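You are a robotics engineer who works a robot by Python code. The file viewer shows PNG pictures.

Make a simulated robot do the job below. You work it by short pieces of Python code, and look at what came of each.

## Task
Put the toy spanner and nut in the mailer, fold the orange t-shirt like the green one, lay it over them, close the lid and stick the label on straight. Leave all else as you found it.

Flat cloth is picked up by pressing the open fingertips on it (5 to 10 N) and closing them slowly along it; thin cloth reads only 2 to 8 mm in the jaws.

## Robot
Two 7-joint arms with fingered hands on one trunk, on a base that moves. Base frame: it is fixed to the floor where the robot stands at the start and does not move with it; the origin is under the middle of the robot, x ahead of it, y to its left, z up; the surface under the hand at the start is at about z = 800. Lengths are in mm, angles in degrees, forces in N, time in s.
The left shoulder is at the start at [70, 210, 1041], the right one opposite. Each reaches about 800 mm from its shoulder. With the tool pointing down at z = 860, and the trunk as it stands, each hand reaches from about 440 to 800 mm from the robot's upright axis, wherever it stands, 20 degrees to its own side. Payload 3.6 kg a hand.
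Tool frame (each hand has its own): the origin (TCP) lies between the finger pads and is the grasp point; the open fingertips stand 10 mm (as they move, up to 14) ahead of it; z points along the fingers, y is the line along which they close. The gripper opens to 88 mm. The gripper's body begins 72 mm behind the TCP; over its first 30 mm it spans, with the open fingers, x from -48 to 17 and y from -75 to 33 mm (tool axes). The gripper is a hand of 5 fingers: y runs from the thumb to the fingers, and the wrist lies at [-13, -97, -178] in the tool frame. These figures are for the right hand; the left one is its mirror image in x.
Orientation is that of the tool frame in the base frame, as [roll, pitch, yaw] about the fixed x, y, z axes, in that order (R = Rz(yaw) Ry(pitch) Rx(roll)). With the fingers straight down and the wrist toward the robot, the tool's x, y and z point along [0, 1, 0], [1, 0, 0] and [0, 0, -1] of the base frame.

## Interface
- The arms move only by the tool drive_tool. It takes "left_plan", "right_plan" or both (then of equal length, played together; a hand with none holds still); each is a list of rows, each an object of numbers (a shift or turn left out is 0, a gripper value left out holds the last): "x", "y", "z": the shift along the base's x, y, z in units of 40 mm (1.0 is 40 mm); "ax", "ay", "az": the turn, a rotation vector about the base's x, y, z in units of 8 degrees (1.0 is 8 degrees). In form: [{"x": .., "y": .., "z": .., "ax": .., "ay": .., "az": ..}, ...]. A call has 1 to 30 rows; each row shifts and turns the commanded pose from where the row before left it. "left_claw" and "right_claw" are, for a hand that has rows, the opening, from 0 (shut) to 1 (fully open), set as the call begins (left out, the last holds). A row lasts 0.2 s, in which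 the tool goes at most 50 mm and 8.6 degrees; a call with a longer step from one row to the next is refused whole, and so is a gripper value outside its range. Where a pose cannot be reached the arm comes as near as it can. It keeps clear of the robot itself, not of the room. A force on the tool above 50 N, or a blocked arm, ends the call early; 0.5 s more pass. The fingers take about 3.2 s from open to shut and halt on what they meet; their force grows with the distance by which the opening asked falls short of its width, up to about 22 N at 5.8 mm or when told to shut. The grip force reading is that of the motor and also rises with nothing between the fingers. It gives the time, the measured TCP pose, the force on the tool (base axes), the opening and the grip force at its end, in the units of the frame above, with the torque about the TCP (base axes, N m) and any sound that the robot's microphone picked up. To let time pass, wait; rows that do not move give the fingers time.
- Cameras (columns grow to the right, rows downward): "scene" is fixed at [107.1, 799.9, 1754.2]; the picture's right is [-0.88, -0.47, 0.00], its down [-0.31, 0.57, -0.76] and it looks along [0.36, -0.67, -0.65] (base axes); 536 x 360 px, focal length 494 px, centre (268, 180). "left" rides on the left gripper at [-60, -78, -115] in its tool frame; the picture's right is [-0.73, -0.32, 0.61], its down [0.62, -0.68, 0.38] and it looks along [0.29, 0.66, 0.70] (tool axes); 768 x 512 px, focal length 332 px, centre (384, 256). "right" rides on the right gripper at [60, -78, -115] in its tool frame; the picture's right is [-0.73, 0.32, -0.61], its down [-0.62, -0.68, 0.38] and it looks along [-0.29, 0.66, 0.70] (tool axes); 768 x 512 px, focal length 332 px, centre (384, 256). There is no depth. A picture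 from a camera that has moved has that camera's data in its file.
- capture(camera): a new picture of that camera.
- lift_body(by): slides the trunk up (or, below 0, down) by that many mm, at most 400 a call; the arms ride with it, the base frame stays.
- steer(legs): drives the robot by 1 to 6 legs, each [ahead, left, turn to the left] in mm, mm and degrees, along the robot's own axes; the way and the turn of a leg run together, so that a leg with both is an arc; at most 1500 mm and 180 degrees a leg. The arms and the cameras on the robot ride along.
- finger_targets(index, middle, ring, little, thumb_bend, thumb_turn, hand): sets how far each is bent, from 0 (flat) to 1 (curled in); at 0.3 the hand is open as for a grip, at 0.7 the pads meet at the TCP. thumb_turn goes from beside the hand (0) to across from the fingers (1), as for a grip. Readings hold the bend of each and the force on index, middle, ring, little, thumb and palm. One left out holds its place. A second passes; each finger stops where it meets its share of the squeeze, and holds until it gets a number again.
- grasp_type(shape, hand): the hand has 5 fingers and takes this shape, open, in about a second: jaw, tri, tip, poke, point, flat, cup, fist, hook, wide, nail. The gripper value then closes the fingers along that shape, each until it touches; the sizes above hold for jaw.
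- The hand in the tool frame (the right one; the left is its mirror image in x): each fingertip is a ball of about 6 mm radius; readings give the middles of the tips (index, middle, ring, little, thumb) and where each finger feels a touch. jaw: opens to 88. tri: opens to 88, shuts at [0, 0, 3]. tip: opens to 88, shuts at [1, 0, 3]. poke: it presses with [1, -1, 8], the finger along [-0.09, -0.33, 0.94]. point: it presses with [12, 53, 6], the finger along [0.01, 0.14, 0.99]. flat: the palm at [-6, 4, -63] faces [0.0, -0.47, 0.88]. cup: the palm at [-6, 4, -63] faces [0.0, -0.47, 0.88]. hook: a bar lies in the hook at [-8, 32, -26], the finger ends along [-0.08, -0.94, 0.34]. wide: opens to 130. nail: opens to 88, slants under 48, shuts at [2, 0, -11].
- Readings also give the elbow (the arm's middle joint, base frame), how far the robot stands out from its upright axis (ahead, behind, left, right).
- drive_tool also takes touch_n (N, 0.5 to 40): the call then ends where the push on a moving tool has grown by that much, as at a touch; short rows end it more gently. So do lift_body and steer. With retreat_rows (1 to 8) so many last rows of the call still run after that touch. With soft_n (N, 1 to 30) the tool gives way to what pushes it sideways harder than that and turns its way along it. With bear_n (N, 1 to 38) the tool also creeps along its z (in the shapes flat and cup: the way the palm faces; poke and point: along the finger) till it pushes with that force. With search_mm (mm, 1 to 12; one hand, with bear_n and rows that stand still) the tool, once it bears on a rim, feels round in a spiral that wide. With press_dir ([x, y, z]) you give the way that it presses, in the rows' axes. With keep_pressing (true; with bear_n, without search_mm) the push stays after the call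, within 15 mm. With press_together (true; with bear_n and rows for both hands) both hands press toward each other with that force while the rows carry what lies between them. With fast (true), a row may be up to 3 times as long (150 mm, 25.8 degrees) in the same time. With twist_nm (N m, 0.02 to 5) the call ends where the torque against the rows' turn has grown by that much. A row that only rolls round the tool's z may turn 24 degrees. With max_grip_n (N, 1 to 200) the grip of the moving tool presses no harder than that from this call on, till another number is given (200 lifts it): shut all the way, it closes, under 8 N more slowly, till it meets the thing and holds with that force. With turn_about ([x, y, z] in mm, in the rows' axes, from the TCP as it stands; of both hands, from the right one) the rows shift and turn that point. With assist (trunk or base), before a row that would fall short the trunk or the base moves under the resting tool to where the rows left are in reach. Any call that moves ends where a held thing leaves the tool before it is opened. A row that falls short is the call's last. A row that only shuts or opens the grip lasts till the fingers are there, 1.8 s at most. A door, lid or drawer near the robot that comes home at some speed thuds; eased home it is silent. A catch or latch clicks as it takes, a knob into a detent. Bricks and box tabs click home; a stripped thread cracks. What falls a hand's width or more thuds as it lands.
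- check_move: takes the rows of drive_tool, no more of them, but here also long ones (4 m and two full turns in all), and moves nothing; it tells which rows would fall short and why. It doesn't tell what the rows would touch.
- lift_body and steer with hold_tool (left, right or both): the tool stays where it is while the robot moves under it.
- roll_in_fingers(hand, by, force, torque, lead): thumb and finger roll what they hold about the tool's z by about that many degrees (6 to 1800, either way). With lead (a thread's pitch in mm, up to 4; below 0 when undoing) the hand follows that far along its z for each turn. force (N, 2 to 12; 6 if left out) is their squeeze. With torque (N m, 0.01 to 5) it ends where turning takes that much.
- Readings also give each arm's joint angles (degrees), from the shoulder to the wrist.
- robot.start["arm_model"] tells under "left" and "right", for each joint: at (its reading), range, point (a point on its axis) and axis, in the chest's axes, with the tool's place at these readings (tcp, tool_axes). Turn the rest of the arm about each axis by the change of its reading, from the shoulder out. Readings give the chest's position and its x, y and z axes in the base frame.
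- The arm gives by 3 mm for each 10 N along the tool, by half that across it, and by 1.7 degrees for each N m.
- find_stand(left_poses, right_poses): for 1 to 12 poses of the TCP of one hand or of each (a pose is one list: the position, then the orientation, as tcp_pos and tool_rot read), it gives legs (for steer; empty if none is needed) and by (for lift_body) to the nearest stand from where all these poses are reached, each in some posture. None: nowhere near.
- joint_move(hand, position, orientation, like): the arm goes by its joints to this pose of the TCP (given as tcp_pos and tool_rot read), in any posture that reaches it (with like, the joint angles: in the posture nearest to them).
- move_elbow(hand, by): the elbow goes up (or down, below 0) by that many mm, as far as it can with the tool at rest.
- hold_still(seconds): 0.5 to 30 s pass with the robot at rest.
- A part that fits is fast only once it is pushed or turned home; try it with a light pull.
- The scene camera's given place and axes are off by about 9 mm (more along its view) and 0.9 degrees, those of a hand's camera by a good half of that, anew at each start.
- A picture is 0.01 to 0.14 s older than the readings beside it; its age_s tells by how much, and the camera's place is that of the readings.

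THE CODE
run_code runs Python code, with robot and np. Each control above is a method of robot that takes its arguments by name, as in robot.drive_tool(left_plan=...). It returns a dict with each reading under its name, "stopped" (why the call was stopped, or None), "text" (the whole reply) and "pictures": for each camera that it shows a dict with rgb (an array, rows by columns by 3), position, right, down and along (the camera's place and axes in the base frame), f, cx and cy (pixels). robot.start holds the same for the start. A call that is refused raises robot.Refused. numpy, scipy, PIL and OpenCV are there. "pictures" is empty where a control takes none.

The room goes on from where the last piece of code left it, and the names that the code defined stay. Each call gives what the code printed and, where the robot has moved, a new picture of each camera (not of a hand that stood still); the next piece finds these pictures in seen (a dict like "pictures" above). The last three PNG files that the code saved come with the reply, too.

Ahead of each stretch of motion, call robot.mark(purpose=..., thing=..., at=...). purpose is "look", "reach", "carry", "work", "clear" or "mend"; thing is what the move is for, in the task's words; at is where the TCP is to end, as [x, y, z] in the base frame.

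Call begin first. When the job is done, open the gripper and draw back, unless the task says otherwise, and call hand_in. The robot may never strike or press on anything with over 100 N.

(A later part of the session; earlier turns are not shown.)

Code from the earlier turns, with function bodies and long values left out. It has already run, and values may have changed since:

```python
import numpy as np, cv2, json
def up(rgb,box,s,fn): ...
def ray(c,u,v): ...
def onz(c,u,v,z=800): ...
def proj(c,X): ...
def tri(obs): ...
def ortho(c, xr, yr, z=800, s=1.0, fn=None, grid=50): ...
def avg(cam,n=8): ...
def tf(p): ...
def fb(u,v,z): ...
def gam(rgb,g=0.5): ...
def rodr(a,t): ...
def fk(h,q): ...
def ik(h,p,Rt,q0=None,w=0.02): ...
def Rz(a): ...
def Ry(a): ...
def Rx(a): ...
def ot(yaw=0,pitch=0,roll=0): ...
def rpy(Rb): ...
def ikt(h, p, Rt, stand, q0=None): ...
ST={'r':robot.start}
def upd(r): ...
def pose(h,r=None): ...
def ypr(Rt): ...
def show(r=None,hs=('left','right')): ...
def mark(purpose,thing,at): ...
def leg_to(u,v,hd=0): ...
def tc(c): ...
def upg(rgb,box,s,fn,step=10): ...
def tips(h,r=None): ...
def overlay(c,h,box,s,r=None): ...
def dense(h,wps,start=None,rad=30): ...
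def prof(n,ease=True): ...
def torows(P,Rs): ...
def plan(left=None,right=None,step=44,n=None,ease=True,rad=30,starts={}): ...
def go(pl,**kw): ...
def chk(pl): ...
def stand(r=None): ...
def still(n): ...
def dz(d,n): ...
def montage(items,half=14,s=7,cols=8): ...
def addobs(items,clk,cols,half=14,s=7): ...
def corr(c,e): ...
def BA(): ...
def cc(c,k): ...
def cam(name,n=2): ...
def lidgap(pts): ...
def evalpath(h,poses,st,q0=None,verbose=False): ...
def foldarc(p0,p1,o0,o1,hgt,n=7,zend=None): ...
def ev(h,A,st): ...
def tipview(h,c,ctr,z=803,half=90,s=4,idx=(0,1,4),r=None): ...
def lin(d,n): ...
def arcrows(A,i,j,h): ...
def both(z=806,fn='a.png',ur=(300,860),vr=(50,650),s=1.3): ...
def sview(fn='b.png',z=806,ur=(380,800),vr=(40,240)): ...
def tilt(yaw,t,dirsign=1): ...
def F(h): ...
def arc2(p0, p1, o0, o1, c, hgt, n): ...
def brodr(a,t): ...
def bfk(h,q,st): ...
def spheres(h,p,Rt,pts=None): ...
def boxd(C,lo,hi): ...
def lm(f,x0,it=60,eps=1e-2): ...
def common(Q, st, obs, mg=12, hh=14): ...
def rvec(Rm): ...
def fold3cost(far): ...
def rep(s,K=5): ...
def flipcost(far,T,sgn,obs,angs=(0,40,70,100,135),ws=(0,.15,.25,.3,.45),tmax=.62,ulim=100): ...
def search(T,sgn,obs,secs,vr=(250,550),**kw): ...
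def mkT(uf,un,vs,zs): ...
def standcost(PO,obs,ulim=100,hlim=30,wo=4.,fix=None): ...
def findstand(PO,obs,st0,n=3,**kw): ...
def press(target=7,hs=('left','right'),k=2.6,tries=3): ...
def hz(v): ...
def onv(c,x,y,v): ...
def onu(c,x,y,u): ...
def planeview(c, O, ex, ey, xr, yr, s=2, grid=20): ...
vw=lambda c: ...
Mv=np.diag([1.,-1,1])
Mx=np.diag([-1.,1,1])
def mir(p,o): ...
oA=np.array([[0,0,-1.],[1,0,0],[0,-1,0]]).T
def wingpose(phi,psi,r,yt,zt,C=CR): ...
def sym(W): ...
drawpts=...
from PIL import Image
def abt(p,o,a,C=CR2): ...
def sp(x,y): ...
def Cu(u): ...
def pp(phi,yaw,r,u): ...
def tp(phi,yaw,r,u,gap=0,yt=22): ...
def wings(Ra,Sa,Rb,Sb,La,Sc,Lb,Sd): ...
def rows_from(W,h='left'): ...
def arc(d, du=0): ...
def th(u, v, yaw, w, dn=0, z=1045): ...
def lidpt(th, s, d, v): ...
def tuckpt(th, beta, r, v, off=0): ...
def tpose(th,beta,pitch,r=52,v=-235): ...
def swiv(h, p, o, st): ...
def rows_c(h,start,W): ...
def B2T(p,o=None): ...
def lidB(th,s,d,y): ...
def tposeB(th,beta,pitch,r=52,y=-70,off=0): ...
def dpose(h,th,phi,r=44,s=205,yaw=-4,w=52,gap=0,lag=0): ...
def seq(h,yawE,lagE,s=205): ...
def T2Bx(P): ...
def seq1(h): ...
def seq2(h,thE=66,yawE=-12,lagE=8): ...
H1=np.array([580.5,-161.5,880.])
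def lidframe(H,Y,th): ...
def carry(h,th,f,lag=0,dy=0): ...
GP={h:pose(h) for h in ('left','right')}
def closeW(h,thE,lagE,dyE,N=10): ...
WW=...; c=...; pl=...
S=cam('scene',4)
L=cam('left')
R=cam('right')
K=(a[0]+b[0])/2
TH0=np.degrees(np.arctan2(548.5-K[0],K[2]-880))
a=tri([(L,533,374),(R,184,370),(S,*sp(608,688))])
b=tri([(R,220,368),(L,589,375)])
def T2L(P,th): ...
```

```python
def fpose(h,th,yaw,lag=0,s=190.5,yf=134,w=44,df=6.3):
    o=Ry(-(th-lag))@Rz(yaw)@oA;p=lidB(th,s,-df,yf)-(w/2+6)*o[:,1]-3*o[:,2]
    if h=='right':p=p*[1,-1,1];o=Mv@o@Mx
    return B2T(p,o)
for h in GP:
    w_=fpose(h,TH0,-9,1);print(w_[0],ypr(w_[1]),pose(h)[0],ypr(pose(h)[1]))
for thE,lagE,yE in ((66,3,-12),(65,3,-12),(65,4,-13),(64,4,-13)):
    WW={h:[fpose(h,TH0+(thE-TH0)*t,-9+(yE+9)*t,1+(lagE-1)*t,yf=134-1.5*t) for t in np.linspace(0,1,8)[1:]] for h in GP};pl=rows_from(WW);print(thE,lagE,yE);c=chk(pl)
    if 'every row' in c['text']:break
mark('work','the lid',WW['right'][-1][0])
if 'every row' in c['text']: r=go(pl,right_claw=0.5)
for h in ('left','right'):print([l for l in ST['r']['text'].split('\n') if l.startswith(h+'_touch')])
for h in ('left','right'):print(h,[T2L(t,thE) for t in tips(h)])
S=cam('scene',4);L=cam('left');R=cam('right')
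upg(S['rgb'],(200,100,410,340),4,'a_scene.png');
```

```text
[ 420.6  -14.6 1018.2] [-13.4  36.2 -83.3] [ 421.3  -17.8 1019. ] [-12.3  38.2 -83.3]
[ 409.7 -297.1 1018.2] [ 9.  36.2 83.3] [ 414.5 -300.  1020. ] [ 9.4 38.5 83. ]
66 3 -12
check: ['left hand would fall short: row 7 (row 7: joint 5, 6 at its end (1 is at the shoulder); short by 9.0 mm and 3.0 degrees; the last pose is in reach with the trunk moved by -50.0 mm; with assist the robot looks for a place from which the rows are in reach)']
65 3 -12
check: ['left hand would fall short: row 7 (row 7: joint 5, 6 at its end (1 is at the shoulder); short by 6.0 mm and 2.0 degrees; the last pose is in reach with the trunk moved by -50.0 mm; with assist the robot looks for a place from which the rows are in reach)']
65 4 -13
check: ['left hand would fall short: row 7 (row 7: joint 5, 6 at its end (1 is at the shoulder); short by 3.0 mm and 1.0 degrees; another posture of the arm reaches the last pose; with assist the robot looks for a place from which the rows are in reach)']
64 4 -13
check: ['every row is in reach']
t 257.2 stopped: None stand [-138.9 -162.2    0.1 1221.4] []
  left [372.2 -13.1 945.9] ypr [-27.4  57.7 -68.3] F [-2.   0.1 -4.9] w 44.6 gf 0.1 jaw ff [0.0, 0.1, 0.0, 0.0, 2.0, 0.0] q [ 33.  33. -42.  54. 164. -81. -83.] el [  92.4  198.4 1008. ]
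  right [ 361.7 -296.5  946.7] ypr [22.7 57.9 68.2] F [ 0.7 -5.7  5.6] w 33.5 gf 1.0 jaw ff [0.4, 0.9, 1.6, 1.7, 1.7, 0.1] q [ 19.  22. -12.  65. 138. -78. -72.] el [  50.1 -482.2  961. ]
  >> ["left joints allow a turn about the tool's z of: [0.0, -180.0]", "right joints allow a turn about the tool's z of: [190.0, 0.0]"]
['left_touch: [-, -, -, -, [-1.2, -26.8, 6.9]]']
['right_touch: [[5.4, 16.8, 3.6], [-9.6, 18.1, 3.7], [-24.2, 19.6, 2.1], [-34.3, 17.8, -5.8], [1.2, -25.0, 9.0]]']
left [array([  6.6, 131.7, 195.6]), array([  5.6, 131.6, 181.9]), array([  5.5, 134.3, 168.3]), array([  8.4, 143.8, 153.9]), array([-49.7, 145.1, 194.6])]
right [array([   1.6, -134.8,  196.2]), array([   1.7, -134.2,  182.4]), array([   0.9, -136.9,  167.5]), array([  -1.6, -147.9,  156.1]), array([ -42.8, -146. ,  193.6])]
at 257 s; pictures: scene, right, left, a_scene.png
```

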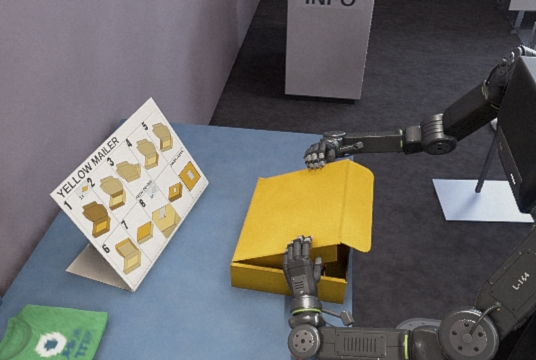

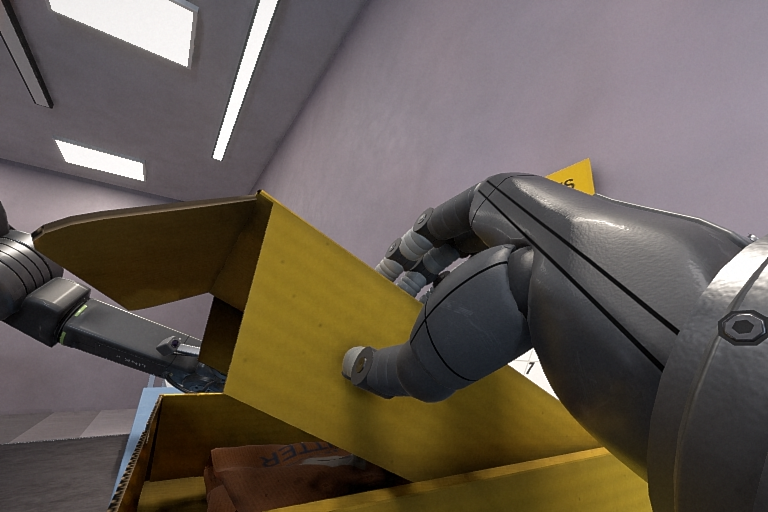

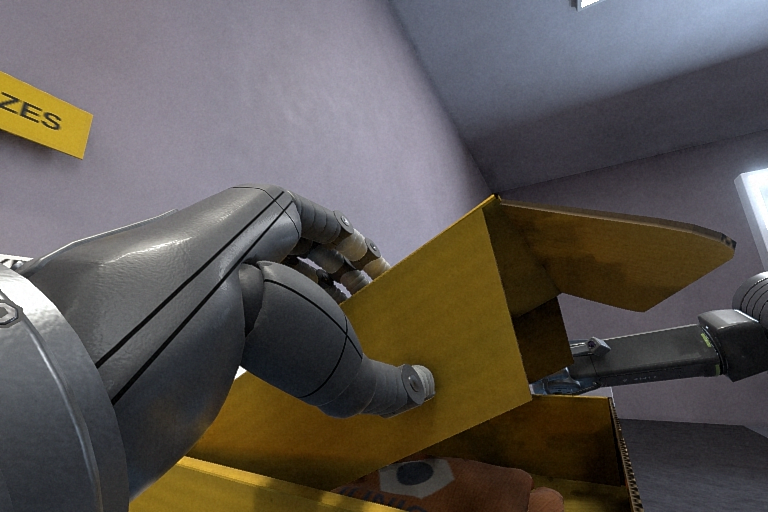

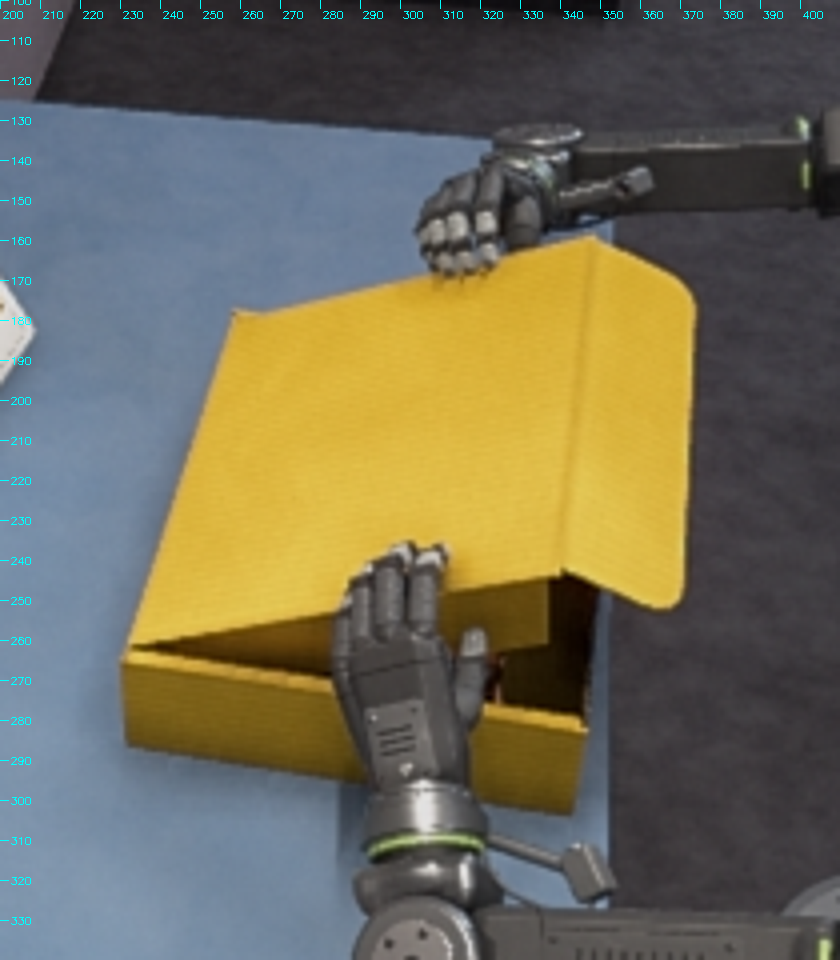

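```python
def sp2(x,y): return 200+x/4,100+y/4
print('back-left bottom',onz(S,*sp2(127,745),800.5),'top',onz(S,*sp2(120,657),879),'back right top',onz(S,*sp2(233,311),881))
print('front-left top',onz(S,*sp2(586,728),879),'front-left bottom',onz(S,*sp2(572,814),800.5))
a=tri([(L,496,195),(R,211,293),(S,*sp2(562,571))]);b=tri([(R,260,191),(L,559,295),(S,*sp2(594,236))])
print(a,b,T2Bx(a[0]),T2Bx(b[0]))
print('front wall top inner corners',tri([(R,161,394),(S,*sp2(584,716))]),tri([(L,610,397),(S,*sp2(612,553))]))
pL,oL=pose('left')
AN=B2T([5,35,12],ot(0,6,-45))
Wl=[(pL+[2,30,14],oL),B2T([-110,170,105],ot(-8,36,-60)),B2T([0,60,55],ot(0,10,-46)),B2T([8,38,32],ot(0,6,-45))]
pl=plan(left=Wl+[AN],rad=25);print(len(pl['left_plan']));c=chk(pl)
def thumbB(th,beta,r=50,y=-50,off=7.5):
    g=np.radians(th+beta);return lidB(th,259,0,y)+r*np.array([-np.sin(g),0,np.cos(g)])+off*np.array([np.cos(g),0,np.sin(g)])
def vpose(th,beta,pitch=30,roll=0,w=56,r=50,y=-50,off=7.5,yaw=0):
    o=ot(yaw,pitch,roll);return B2T(thumbB(th,beta,r,y,off)+(w/2+6)*o[:,1]-2*o[:,2],o)
VP=[(54,49),(58,60),(62,72),(64,85),(66,97),(69,105),(73,105),(76.5,104)]
pR,oR=pose('right')
for roll in (0,15,30):
  for y in (-50,-90):
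    W_=[(pR+[0,-30,25],oR),B2T([-205,-160,165],ot(8,40,45)),vpose(54,49,roll=roll,y=y,off=22)]+[vpose(*a,roll=roll,y=y) for a in VP]
    print(roll,y);c=chk(plan(right=W_,rad=15,n=26))
```

```text
back-left bottom [556.9  -1.8 800.5] top [557.6  -3.2 879. ] back right top [ 540.1 -313.8  881. ]
front-left top [293.1  10.7 879. ] front-left bottom [293.   10.9 800.5]
(array([319. ,  -1.2, 989.3]), [array([-3.1,  3.3]), array([-2.8, -1.4]), array([-0.9,  0. ])]) (array([ 304.3, -293.6,  988.7]), [array([0.8, 4.4]), array([ 0.4, -0.6]), array([ 0.1, -0.4])]) [-235.5  150.9  109.3] [-238.9 -141.9  108.7]
front wall top inner corners (array([294.3,   4.6, 881.5]), [array([ 0.3, -0. ]), array([ 0.1, -0. ])]) (array([285.4, -95.6, 908.3]), [array([ 5.6, -0. ]), array([-1.1, -0.1])])
13
check: ['left hand would fall short: row 1 (row 1: joint 5, 6 at its end (1 is at the shoulder); short by 6.0 mm and 0.0 degrees; another posture of the arm reaches the last pose; with assist the robot looks for a place from which the rows are in reach)']
0 -50
check: ["right hand would fall short: row 19, 20 (row 19: the arm would meet the robot's body; short by 8.0 mm and 4.0 degrees; another posture of the arm reaches the last pose; with assist the robot looks for a place from which the rows are in reach)"]
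0 -90
check: ['right hand would fall short: row 17, 18 (row 17: joint 4 at its end (1 is at the shoulder); short by 9.0 mm and 5.0 degrees; another posture of the arm reaches the last pose; with assist the robot looks for a place from which the rows are in reach)']
15 -50
check: ['every row is in reach']
15 -90
check: ['right hand would fall short: row 17, 18, 19 (row 17: joint 3, 4, 5 at its end (1 is at the shoulder); short by 6.0 mm and 3.0 degrees; another posture of the arm reaches the last pose; with assist the robot looks for a place from which the rows are in reach)']
30 -50
check: ['every row is in reach']
30 -90
check: ['every row is in reach']
at 257 s; pictures: scene
```

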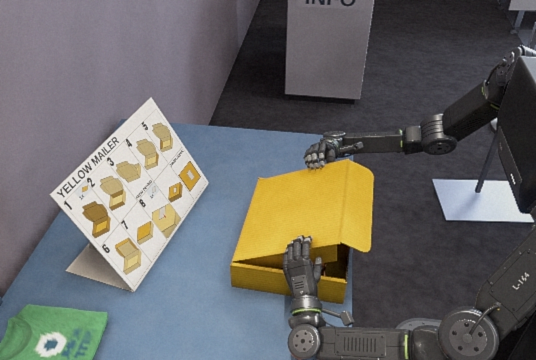

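```python
BO=np.array([546.5,-162.7,880.]);BY=-2.9
AN=B2T([5,35,12],ot(0,6,-45))
Wl=[(pL+[5,30,20],Ry(7)@oL),B2T([-110,165,110],ot(-8,32,-58)),B2T([0,60,58],ot(0,10,-46)),B2T([9,38,36],ot(0,6,-45))]
pl=plan(left=Wl,rad=25);print(len(pl['left_plan']));c=chk(pl)
P,Rs=ST['ps']['left']
for k,(p,o) in enumerate(zip(P,Rs)):
    w=max(3,44-5.5*k);print(k,'thumb',T2L(p-(w/2+6)*o[:,1]+2*o[:,2],65.3),'little',T2L(p+o@np.array([36,w/2+7,-12]),65.3),'heel',T2L(p+o@np.array([45,-50,-100]),65.3))
mark('reach','the rear edge of the mailer',AN[0])
if 'every row' in c['text']: r=go(pl,left_claw=0.04)
show(hs=['right'])
S=cam('scene',4);L=cam('left');R=cam('right')
im=drawpts(L,[B2T([2.5,-150,1.5]),B2T([2.5,150,1.5])]);Image.fromarray(im).save('a_L.png')
upg(S['rgb'],(200,100,410,340),4,'a_scene.png');
```

```text
12
check: ['every row is in reach']
0 thumb [-43.7 144.9 195.1] little [ 11.6 146.3 154. ] heel [-46.4 249.7 151.4]
1 thumb [-34.  154.9 197.8] little [ 14.1 157.6 155.1] heel [-41.5 260.3 154.5]
2 thumb [-17.9 170.4 199.7] little [ 21.1 174.9 154.3] heel [-31.9 276.8 159. ]
3 thumb [ -2.9 171.6 190.7] little [ 28.3 181.3 145.3] heel [-19.3 282.5 163. ]
4 thumb [ 11.3 169.4 179.5] little [ 34.9 184.4 135.5] heel [ -6.8 283.5 165.6]
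5 thumb [ 25.3 167.3 167.8] little [ 41.7 187.3 126.7] heel [  6.7 282.9 168.2]
6 thumb [ 39.  164.8 155.3] little [ 48.7 189.5 118.4] heel [ 20.8 280.3 170.3]
7 thumb [ 46.  147.8 131.4] little [ 49.1 176.   99.3] heel [ 30.3 262.3 159.1]
8 thumb [ 47.1 120.8 100.2] little [ 46.2 151.4  71.7] heel [ 36.8 233.4 138.3]
9 thumb [47.1 93.9 69.7] little [ 44.6 126.5  43.6] heel [ 44.1 203.6 116.5]
10 thumb [46.5 66.9 39.4] little [ 42.7 101.4  16.1] heel [ 51.4 172.8  94.1]
11 thumb [38.2 46.3 20.2] little [33.5 81.5 -1.8] heel [ 48.7 150.6  77.3]
12 thumb [31.4 36.6 12.6] little [26.2 71.9 -9.1] heel [ 44.4 140.5  69.7]
t 260.4 stopped: None stand [-138.3 -162.6    0.1 1221.6] []
  left [ 557.5 -126.   915.2] ypr [ -2.7   5.9 -45.1] F [-3.1 -0.8 -6.5] w 2.8 gf 0.1 jaw ff [0.0, 0.0, 0.0, 0.1, 0.1, 0.0] q [ 66.  22. -82.  52. 106. -19.  16.] el [ 198.3  135.4 1104. ]
  >> ["left joints allow a turn about the tool's z of: [0.0, 0.0]"]
t 260.4 stopped: None stand [-138.3 -162.6    0.1 1221.6] []
  right [ 361.5 -296.3  945.6] ypr [23.  57.7 68.3] F [ 0.4 -3.2  2.9] w 33.5 gf 0.4 jaw ff [0.2, 0.6, 1.0, 0.1, 1.9, 0.0] q [ 19.  22. -12.  65. 138. -78. -71.] el [  50.1 -482.2  961. ]
at 260 s; pictures: scene, left, a_L.png, a_scene.png
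```

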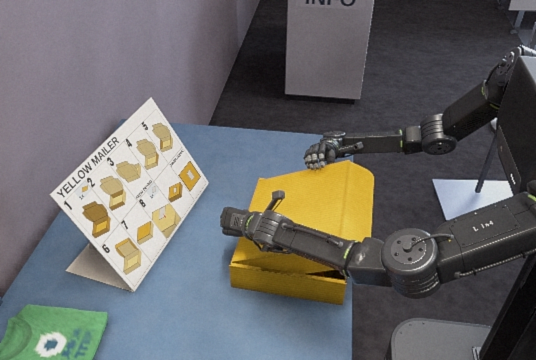

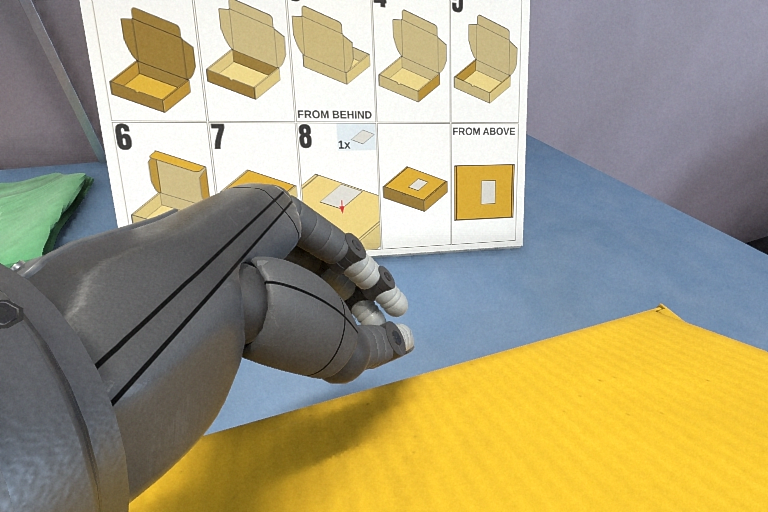

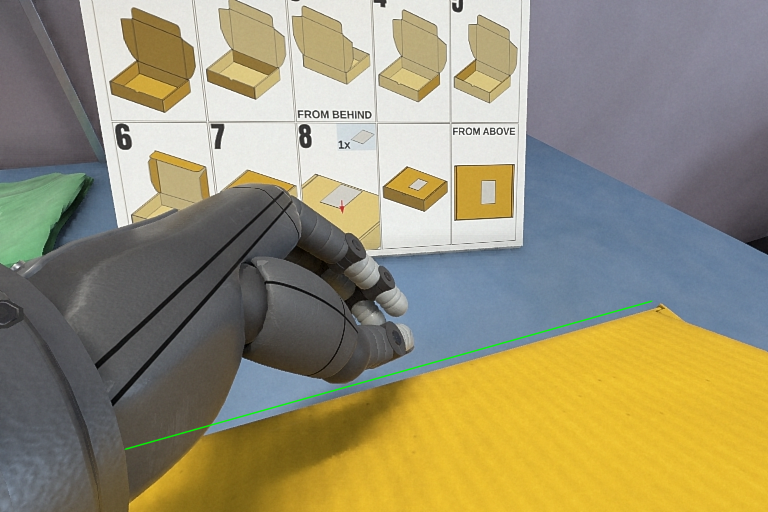

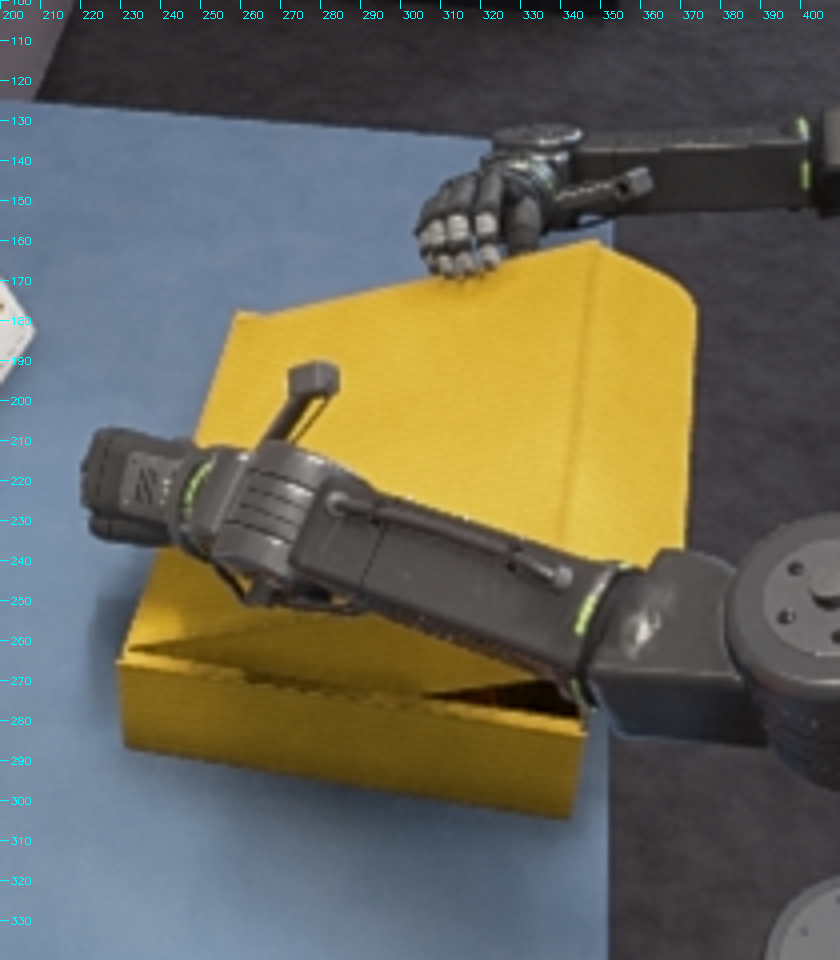

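```python
a=tri([(L,661,305),(S,*sp2(235,311))]);print(a,T2Bx(a[0]))
for z in (878,880,882):
    print(z,[T2Bx(onz(L,x,y,z)) for x,y in ((205,435),(420,375),(652,310))],[T2Bx(onz(S,*sp2(x,y),z)) for x,y in ((127,650),(160,552),(198,437),(235,315))])
print('back-left bottom',onz(S,*sp2(124,747),800.5),'top',onz(S,*sp2(117,659),879))
print('front-left top',onz(S,*sp2(585,733),879),'front-left bottom',onz(S,*sp2(570,819),800.5))
print([T2Bx(t) for t in tips('left')])
upg(L['rgb'],(280,90,540,260),4,'a_L.png',step=20);Lcard=L
```

```text
(array([ 538.2, -316.5,  879.8]), [array([-2.2, -0.1]), array([ 0.3, -0.3])]) [  -0.5 -154.    -0.2]
878 [array([  0.8, 121.5,  -2. ]), array([-0.2, 20.4, -2. ]), array([  -1.7, -147.5,   -2. ])] [array([  0.6, 153.2,  -2. ]), array([-0.5, 75.2, -2. ]), array([ -1.4, -27.2,  -2. ]), array([  -0.3, -150.8,   -2. ])]
880 [array([ -0.3, 121. ,   0. ]), array([-1.3, 21.2,  0. ]), array([  -2.7, -144.5,    0. ])] [array([  0.1, 154.9,  -0. ]), array([-1., 77.,  0.]), array([ -1.9, -25.1,   0. ]), array([  -0.8, -148.5,    0. ])]
882 [array([ -1.3, 120.4,   2. ]), array([-2.3, 22. ,  2. ]), array([  -3.7, -141.6,    2. ])] [array([ -0.4, 156.5,   2. ]), array([-1.5, 78.8,  2. ]), array([ -2.4, -23.1,   2. ]), array([  -1.3, -146.2,    2. ])]
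back-left bottom [558.3  -0.1 800.5] top [559.   -1.6 879. ]
front-left top [293.6  14.2 879. ] front-left bottom [294.1  14.5 800.5]
[array([15.9, 31.5, 37.5]), array([17.2, 41.8, 27.9]), array([18.5, 53.9, 19.6]), array([20.2, 69.9, 17.7]), array([ 1.8, 34.9, 32.2])]
at 260 s; pictures: a_L.png
```

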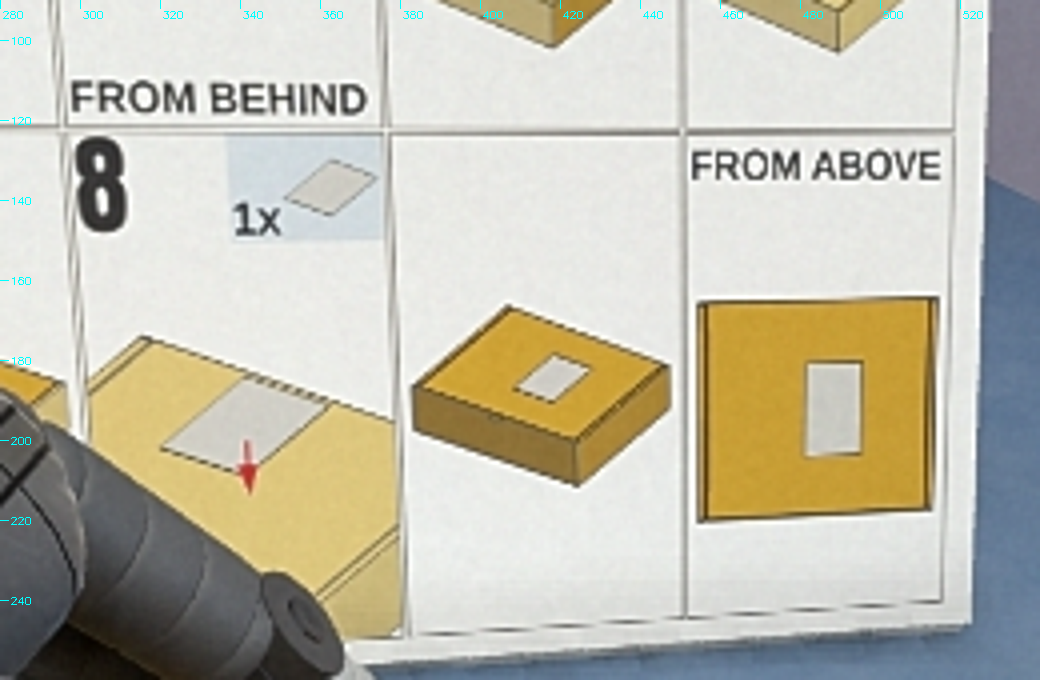

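```python
pL,oL=pose('left');tl=oL.T@(tips('left')[4]-pL);print(tl)
oN=Rz(BY)@ot(0,1,-50);pN=B2T([-7,35,26])-oN@tl
pl=plan(left=[(pN,oN)],n=3,ease=False);c=chk(pl)
pl['left_plan']+=still(7)
mark('work','steady the mailer at its rear edge',pN-[0,0,16])
FL0=F('left')
if 'every row' in c['text']: r=go(pl,bear_n=12,press_dir=[0,0,-1],keep_pressing=True)
print([T2Bx(t) for t in tips('left')],F('left')-FL0)
print([l for l in ST['r']['text'].split('\n') if l.startswith('left_touch')])
show(hs=['right'])
S=cam('scene',4);L=cam('left');R=cam('right')
upg(S['rgb'],(200,100,410,340),4,'a_scene.png');
```

```text
[-0.1 -7.6  3.2]
check: ['every row is in reach']
t 263.0 stopped: None stand [-140.8 -162.8    0.1 1221.8] []
  left [ 551.3 -124.   883.6] ypr [ -2.6   1.3 -50.7] F [ 2.1 -0.2 15.4] w 4.7 gf 0.0 jaw ff [0.1, 0.0, 0.0, 0.0, 22.9, 0.0] q [ 59.  16. -68.  41. 116. -27.  -1.] el [ 191.5  108.  1074. ]
  >> ["left joints allow a turn about the tool's z of: [0.0, 0.0]"]
[array([11.3, 32.6,  5.9]), array([10.3, 42.7, -4.8]), array([ 10.9,  53.9, -14.2]), array([ 12.5,  69.6, -17.9]), array([-1.3, 34.3,  9.1])] [ 5.1  0.6 21.9]
['left_touch: [-, -, -, -, [-3.3, -5.1, 7.7]]']
t 263.0 stopped: None stand [-140.8 -162.8    0.1 1221.8] []
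  right [ 360.6 -296.4  946.1] ypr [22.9 57.8 68.3] F [ 2.  -3.5  1.8] w 33.5 gf 0.1 jaw ff [0.3, 0.6, 0.8, 0.0, 1.6, 0.0] q [ 20.  22. -12.  65. 138. -79. -72.] el [  51.4 -481.6  962. ]
at 263 s; pictures: scene, left, a_scene.png
```

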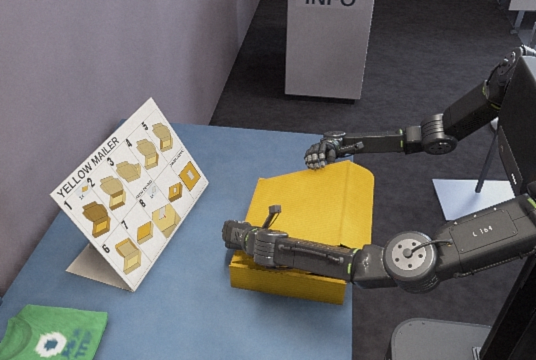

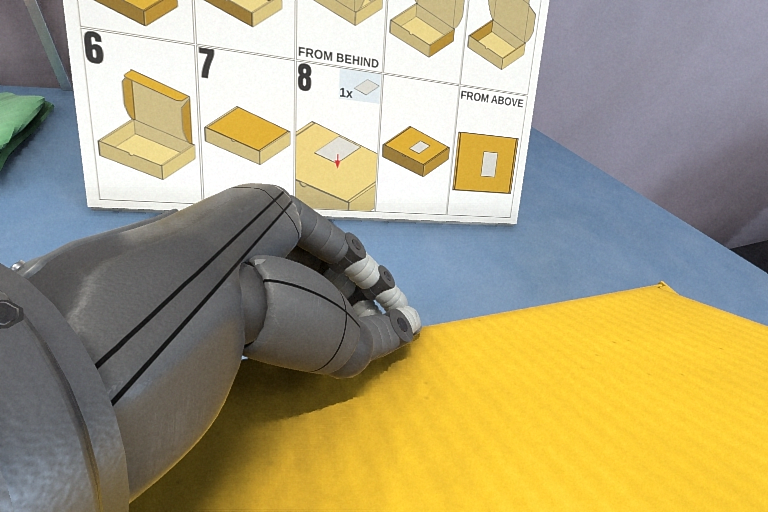

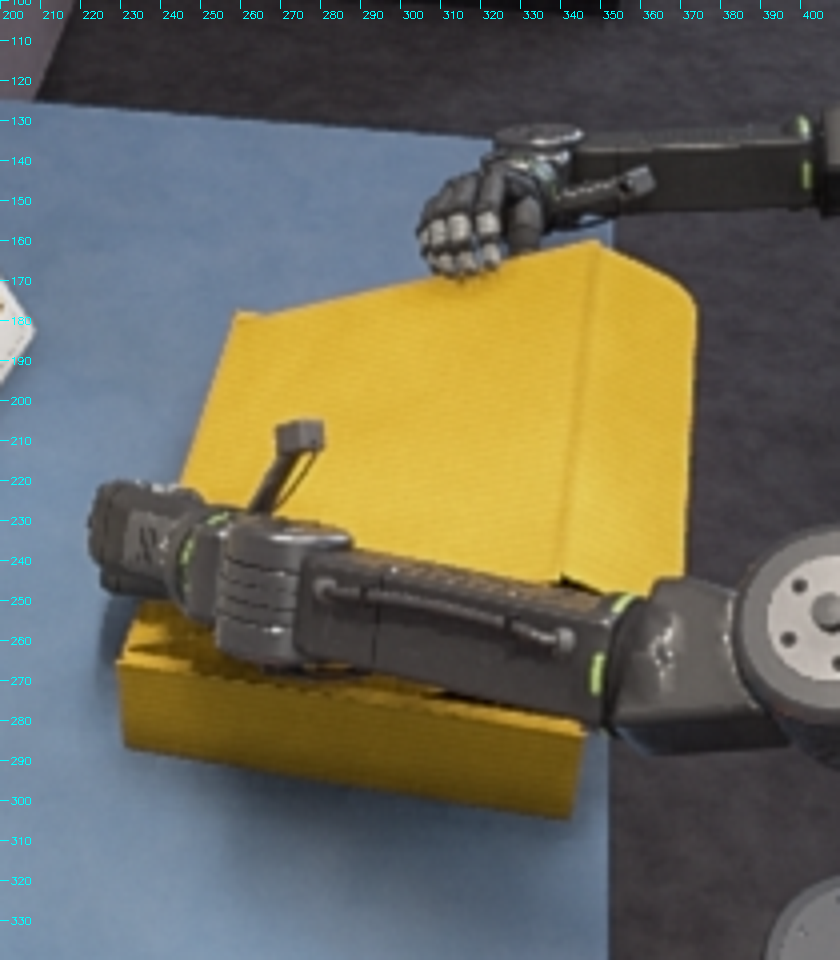

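```python
BO=np.array([544.5,-161.3,880.]);BY=-3.3
pR,oR=pose('right')
for roll in (15,22,30):
    Wh=[(pR+[2,-34,30],Ry(6)@oR),B2T([-205,-195,180],ot(10,38,50)),vpose(52,49,roll=roll,y=-50,off=20)]
    pl=plan(right=Wh+[vpose(*a,roll=roll,y=-50) for a in VP],rad=20,n=28);print(roll);c=chk(pl)
Wh=[(pR+[2,-34,30],Ry(6)@oR),B2T([-205,-195,180],ot(10,38,50)),vpose(52,49,roll=22,y=-50,off=20)]
pl=plan(right=Wh,rad=25);P,Rs=ST['ps']['right']
for k,(p,o) in enumerate(zip(P,Rs)):
    w=min(56,34+5.5*k);print(k,'thumb',T2Bx(p-(w/2+6)*o[:,1]+2*o[:,2]),'in lid52',T2L(p-(w/2+6)*o[:,1]+2*o[:,2],52),'ring',T2L(p+o@np.array([-23,w/2+6,0]),52))
```

```text
15
check: ['every row is in reach']
22
check: ['every row is in reach']
30
check: ['right hand would fall short: row 19, 20 (row 19: joint 3, 4, 5 at its end (1 is at the shoulder); short by 16.0 mm and 3.0 degrees; another posture of the arm reaches the last pose; with assist the robot looks for a place from which the rows are in reach)']
0 thumb [-187.1 -148.9   46.2] in lid52 [ -78.8 -148.9  175.9] ring [ -30.7 -139.7  159.8]
1 thumb [-187.9 -160.3   53.8] in lid52 [ -73.3 -160.3  181.2] ring [ -20.5 -149.7  164.1]
2 thumb [-189.8 -179.9   71.4] in lid52 [ -60.6 -179.9  193.5] ring [  -3.9 -167.9  172.9]
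3 thumb [-197.6 -187.7   88.4] in lid52 [ -52.  -187.7  210.1] ring [   9.4 -177.5  186.5]
4 thumb [-207.2 -191.   104. ] in lid52 [ -45.6 -191.   227.3] ring [  20.4 -183.1  200.3]
5 thumb [-215.  -193.5  121.6] in lid52 [ -36.5 -193.5  244.4] ring [  28.7 -189.5  214.6]
6 thumb [-222.8 -195.8  139.3] in lid52 [ -27.4 -195.8  261.3] ring [  36.9 -196.1  229.3]
7 thumb [-230.2 -194.   155.1] in lid52 [ -19.5 -194.   276.9] ring [  43.8 -198.8  243.2]
8 thumb [-235.9 -170.7  160.3] in lid52 [ -18.9 -170.7  284.5] ring [  43.7 -178.9  250.3]
9 thumb [-241.2 -141.4  162.6] in lid52 [ -20.3 -141.4  290.1] ring [  41.7 -153.1  255.9]
10 thumb [-246.4 -112.   164.9] in lid52 [ -21.7 -112.   295.7] ring [  39.8 -127.1  261.8]
11 thumb [-251.5  -82.5  167.2] in lid52 [-23.1 -82.5 301.1] ring [  37.9 -101.   268. ]
12 thumb [-255.2  -60.4  168.8] in lid52 [-24.1 -60.4 305.1] ring [ 36.5 -81.3 272.8]
13 thumb [-257.   -50.   169.5] in lid52 [-24.6 -50.  306.9] ring [ 35.9 -72.1 275.2]
at 263 s; pictures: scene
```

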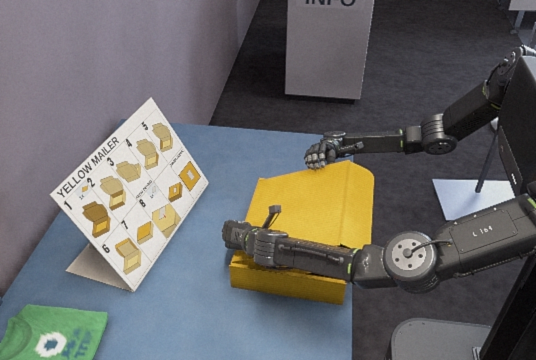

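```python
mark('reach','the tuck flap of the lid',Wh[-1][0])
r=go(plan(right=[Wh[0],B2T([-205,-200,165],ot(10,40,52))],rad=25),right_claw=0.64)
show(hs=['left'])
S=cam('scene',4);L=cam('left');R=cam('right')
upg(S['rgb'],(200,100,410,340),4,'a_scene.png');
```

```text
t 266.1 stopped: None stand [-139.4 -163.4    0.1 1221.5] []
  right [ 329.4 -348.7 1043.6] ypr [ 6.5 39.8 52.2] F [-0.4 -2.4  1.1] w 54.9 gf 0.1 jaw ff [0.0, 0.0, 0.1, 0.0, 0.0, 0.0] q [ -7.  54.  -5. 120. 124. -20. -32.] el [ -63.7 -619.6 1038. ]
  >> ["right joints allow a turn about the tool's z of: [20.0, -140.0]"]
t 266.1 stopped: None stand [-139.4 -163.4    0.1 1221.5] []
  left [ 549.4 -125.3  859.1] ypr [ -2.9   0.8 -49.4] F [-3.4 -1.1 -5. ] w 2.5 gf 0.0 jaw ff [0.0, 0.0, 0.0, 0.1, 0.1, 0.0] q [ 57.  13. -66.  35. 116. -29.  -7.] el [ 189.8   91.6 1067. ]
at 266 s; pictures: scene, right, left, a_scene.png
```

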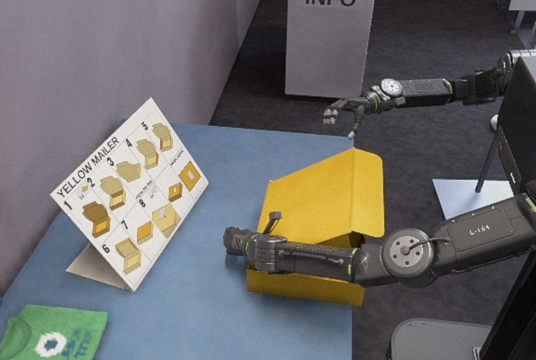

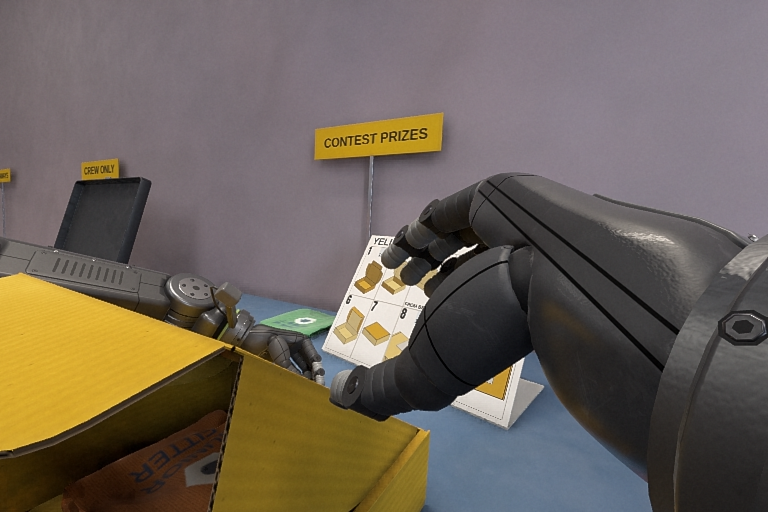

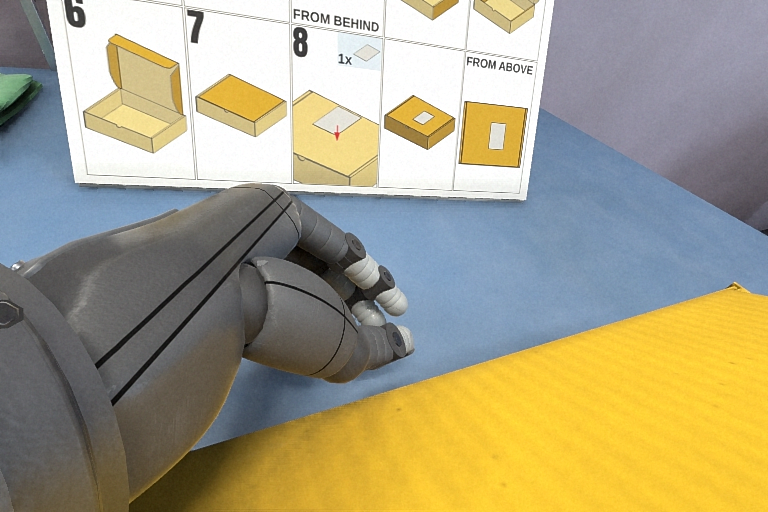

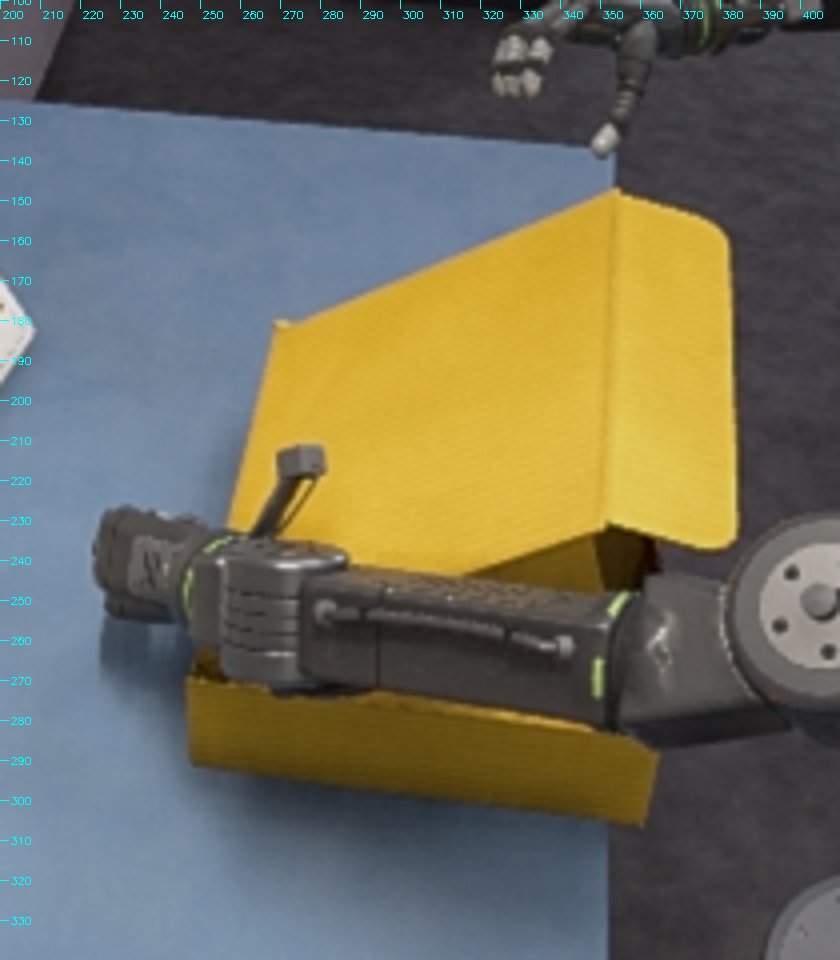

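```python
print('back-left bottom',onz(S,*sp2(191,765),800.5),'top',onz(S,*sp2(186,677),879),'front-left bottom',onz(S,*sp2(643,825),800.5))
print('back right corner',tri([(L,735,284),(S,*sp2(274,322)),(R,430,431)]))
print('crease R',tri([(R,233,347),(S,*sp2(617,189))]),'crease L',tri([(R,22,273),(S,*sp2(607,523))]))
print('rear edge',[onz(L,x,y,880) for x,y in ((190,452),(420,380),(722,292))])
print('table edge',onz(S,*sp2(609,850),800.5))
print(tips('left'))
upg(R['rgb'],(0,240,460,512),3,'a_R.png',step=20);
```

```text
back-left bottom [516.6   7.3 800.5] top [517.8   5.9 879. ] front-left bottom [252.4  12.9 800.5]
back right corner (array([ 510.2, -312.6,  878.4]), [array([-5.4, -0.8]), array([ 0.4, -0.8]), array([-1.1,  0.7])])
crease R (array([ 294.8, -293.7, 1025.6]), [array([-1.1,  0.7]), array([-0.2, -0.2])]) crease L (array([ 299.7,   -3.7, 1026.3]), [array([-2.9,  0.4]), array([-0.8, -0.3])])
rear edge [array([512.4, -50.2, 880. ]), array([ 511.7, -116.8,  880. ]), array([ 506.6, -295.1,  880. ])]
table edge [271.6  32.6 800.5]
[[ 557.2 -131.4  861.4]
 [ 557.  -121.7  850.7]
 [ 558.1 -110.3  841.6]
 [ 560.5  -94.6  838.2]
 [ 540.3 -126.6  857.3]]
at 266 s; pictures: a_R.png
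```

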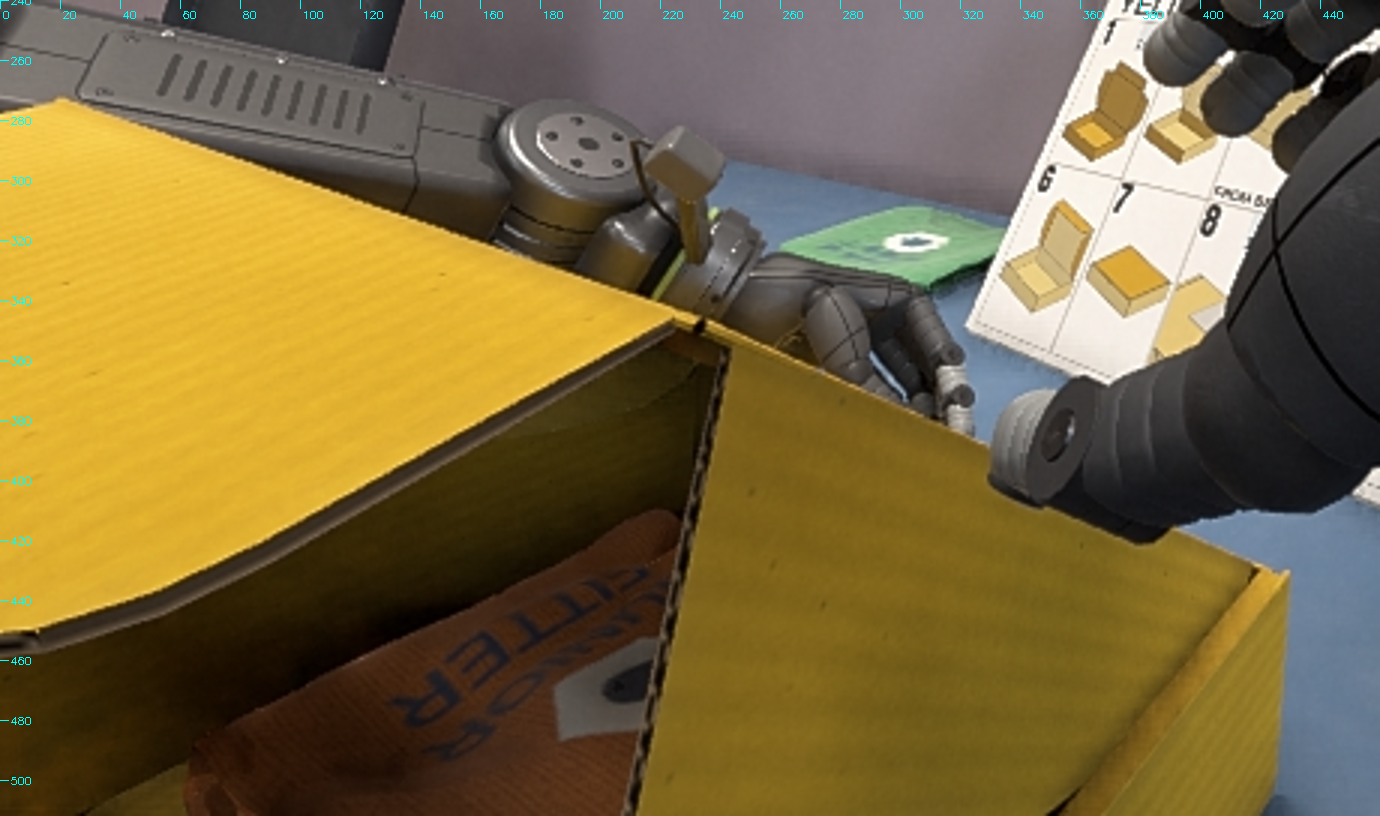

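```python
HA=np.array([508.5,-153.5,880.]);YA=-1.2
def setB(H,Y):
    global BO,BY;BO=np.array(H,float);BY=Y
pL,oL=pose('left');pR,oR=pose('right')
for uW in (583,575,568):
  for pitch,roll in ((6,-30),(12,-30)):
    o=ot(0,pitch,roll);p=np.array([uW+8,-135,870.])-o@np.array([0,-7.6,3.2])
    print(uW,pitch,roll);c=chk(plan(left=[(p,o)]))
def pushW(uH,roll,y,pitch0=30):
    out=[];HB=np.array([uH,-157,880.])
    for th,b,f in ((55.3,49,0),(58,59,0),(61,68,0.1),(63,76,.35),(64,80,.65),(64.5,84,.9),(65,92,1),(66.5,100,1),(69,105,1)):
        setB(HA+(HB-HA)*f,YA);out.append(vpose(th,b,roll=roll,y=y,pitch=pitch0+(30-pitch0)*f))
    setB(HA,YA);return [B2T([-235,-130,178],ot(4,pitch0+3,roll+12)),vpose(55.3,49,roll=roll,y=y,off=17,pitch=pitch0)]+out
for roll,y,p0_ in ((15,-20,30),(22,-20,30),(30,-20,30),(22,-20,20),(22,-50,25)):
    print(roll,y,p0_);c=chk(plan(right=pushW(573,roll,y,p0_),n=24,rad=8))
```

```text
583 6 -30
check: ['every row is in reach']
583 12 -30
check: ['every row is in reach']
575 6 -30
check: ['every row is in reach']
575 12 -30
check: ['every row is in reach']
568 6 -30
check: ['every row is in reach']
568 12 -30
check: ['every row is in reach']
15 -20 30
check: ['right hand would fall short: row 8, 9, 10, 11, 12, 13, 14, 15 (row 8: joint 4, 5 at its end (1 is at the shoulder); short by 13.0 mm and 4.0 degrees; another posture of the arm reaches the last pose; with assist the robot looks for a place from which the rows are in reach)']
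22 -20 30
check: ['right hand would fall short: row 7, 8, 9, 10, 11, 12, 13, 14 (row 7: joint 4, 5 at its end (1 is at the shoulder); short by 6.0 mm and 1.0 degrees; another posture of the arm reaches the last pose; with assist the robot looks for a place from which the rows are in reach)']
30 -20 30
check: ['right hand would fall short: row 7, 8, 9, 10, 11, 12, 13 (row 7: joint 4 at its end (1 is at the shoulder); short by 10.0 mm and 2.0 degrees; another posture of the arm reaches the last pose; with assist the robot looks for a place from which the rows are in reach)']
22 -20 20
check: ['right hand would fall short: row 7, 8, 9, 10, 11, 12, 13, 14 (row 7: joint 5 at its end (1 is at the shoulder); short by 7.0 mm and 2.0 degrees; another posture of the arm reaches the last pose; with assist the robot looks for a place from which the rows are in reach)']
22 -50 25
check: ['right hand would fall short: row 8, 9, 10, 11, 12, 13, 14 (row 8: joint 4, 5 at its end (1 is at the shoulder); short by 8.0 mm and 2.0 degrees; another posture of the arm reaches the last pose; with assist the robot looks for a place from which the rows are in reach)']
at 266 s; pictures: scene
```

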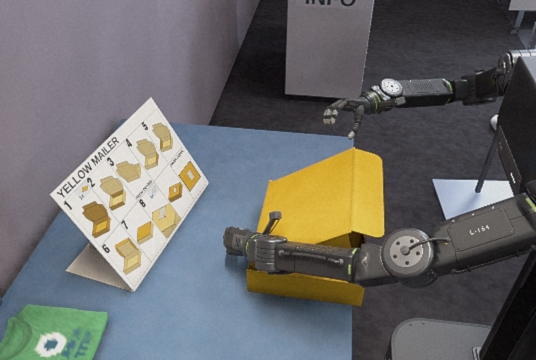

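```python
oS=ot(0,6,-30);pS=np.array([583+8,-135,870.])-oS@np.array([0,-7.6,3.2])
for st in ([-139,-163,-15,1221],[-160,-163,-20,1221],[-150,-150,-18,1221],[-170,-140,-22,1221]):
    st=np.array(st,float);print(st)
    print(' left',evalpath('left',[pose('left'),(pS,oS)],st,q0=np.array(ST['r']['left_joint angles']),verbose=True))
    for roll in (15,):
        W_=pushW(578,roll,-20);setB([578,-157,880],YA);W_+=[vpose(76.5,104,roll=roll,y=-20),B2T([-245,-20,-5],ot(0,20,roll))];setB(HA,YA)
        print(' right',evalpath('right',[pose('right')]+W_,st,q0=np.array(ST['r']['right_joint angles'])))
```

```text
[-139. -163.  -15. 1221.]
    [ 549. -125.  859.] [ 42.  39. -53.  62.  97. -24.  15.] 0.0 el [ 204.  142. 1046.] gap 33
    [ 598. -133.  874.] [ 51.  32. -54.  58.  53. -32.  44.] 0.0 el [ 233.  102. 1063.] gap 3
 left (np.float64(0.0), array([108.,  55.,  93.,  56.,  67.,  49., 128.]), 3)
 right (np.float64(0.0), array([ 66.,  10.,  92.,   3.,  60.,   5., 117.]), 230)
[-160. -163.  -20. 1221.]
    [ 549. -125.  859.] [ 41.  43. -51.  60. 105. -23.  10.] 0.0 el [ 203.  134. 1054.] gap 33
    [ 598. -133.  874.] [ 51.  37. -54.  56.  58. -30.  42.] 0.0 el [ 231.   95. 1070.] gap 3
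 left (np.float64(0.0), array([107.,  60.,  93.,  54.,  59.,  51., 130.]), 3)
 right (np.float64(0.0), array([ 75.,  11.,  79.,  11.,  57.,   5., 107.]), 230)
[-150. -150.  -18. 1221.]
    [ 549. -125.  859.] [ 42.  40. -53.  61.  98. -23.  16.] 0.0 el [ 207.  146. 1050.] gap 33
    [ 598. -133.  874.] [ 51.  34. -54.  57.  53. -31.  45.] 0.0 el [ 234.  104. 1066.] gap 3
 left (np.float64(0.0), array([108.,  57.,  93.,  55.,  66.,  50., 127.]), 3)
 right (np.float64(0.0), array([ 70.,  12.,  86.,   8.,  56.,   5., 114.]), 230)
[-170. -140.  -22. 1221.]
    [ 549. -125.  859.] [ 42.  43. -52.  58. 104. -22.  12.] 0.0 el [ 207.  140. 1056.] gap 33
    [ 598. -133.  874.] [ 52.  36. -55.  54.  57. -29.  43.] 0.0 el [ 233.   99. 1074.] gap 3
 left (np.float64(0.0), array([108.,  59.,  92.,  52.,  60.,  52., 129.]), 3)
 right (np.float64(0.0), array([ 79.,  15.,  75.,  15.,  54.,   5., 105.]), 230)
at 266 s; pictures: none, as the robot has not moved
```

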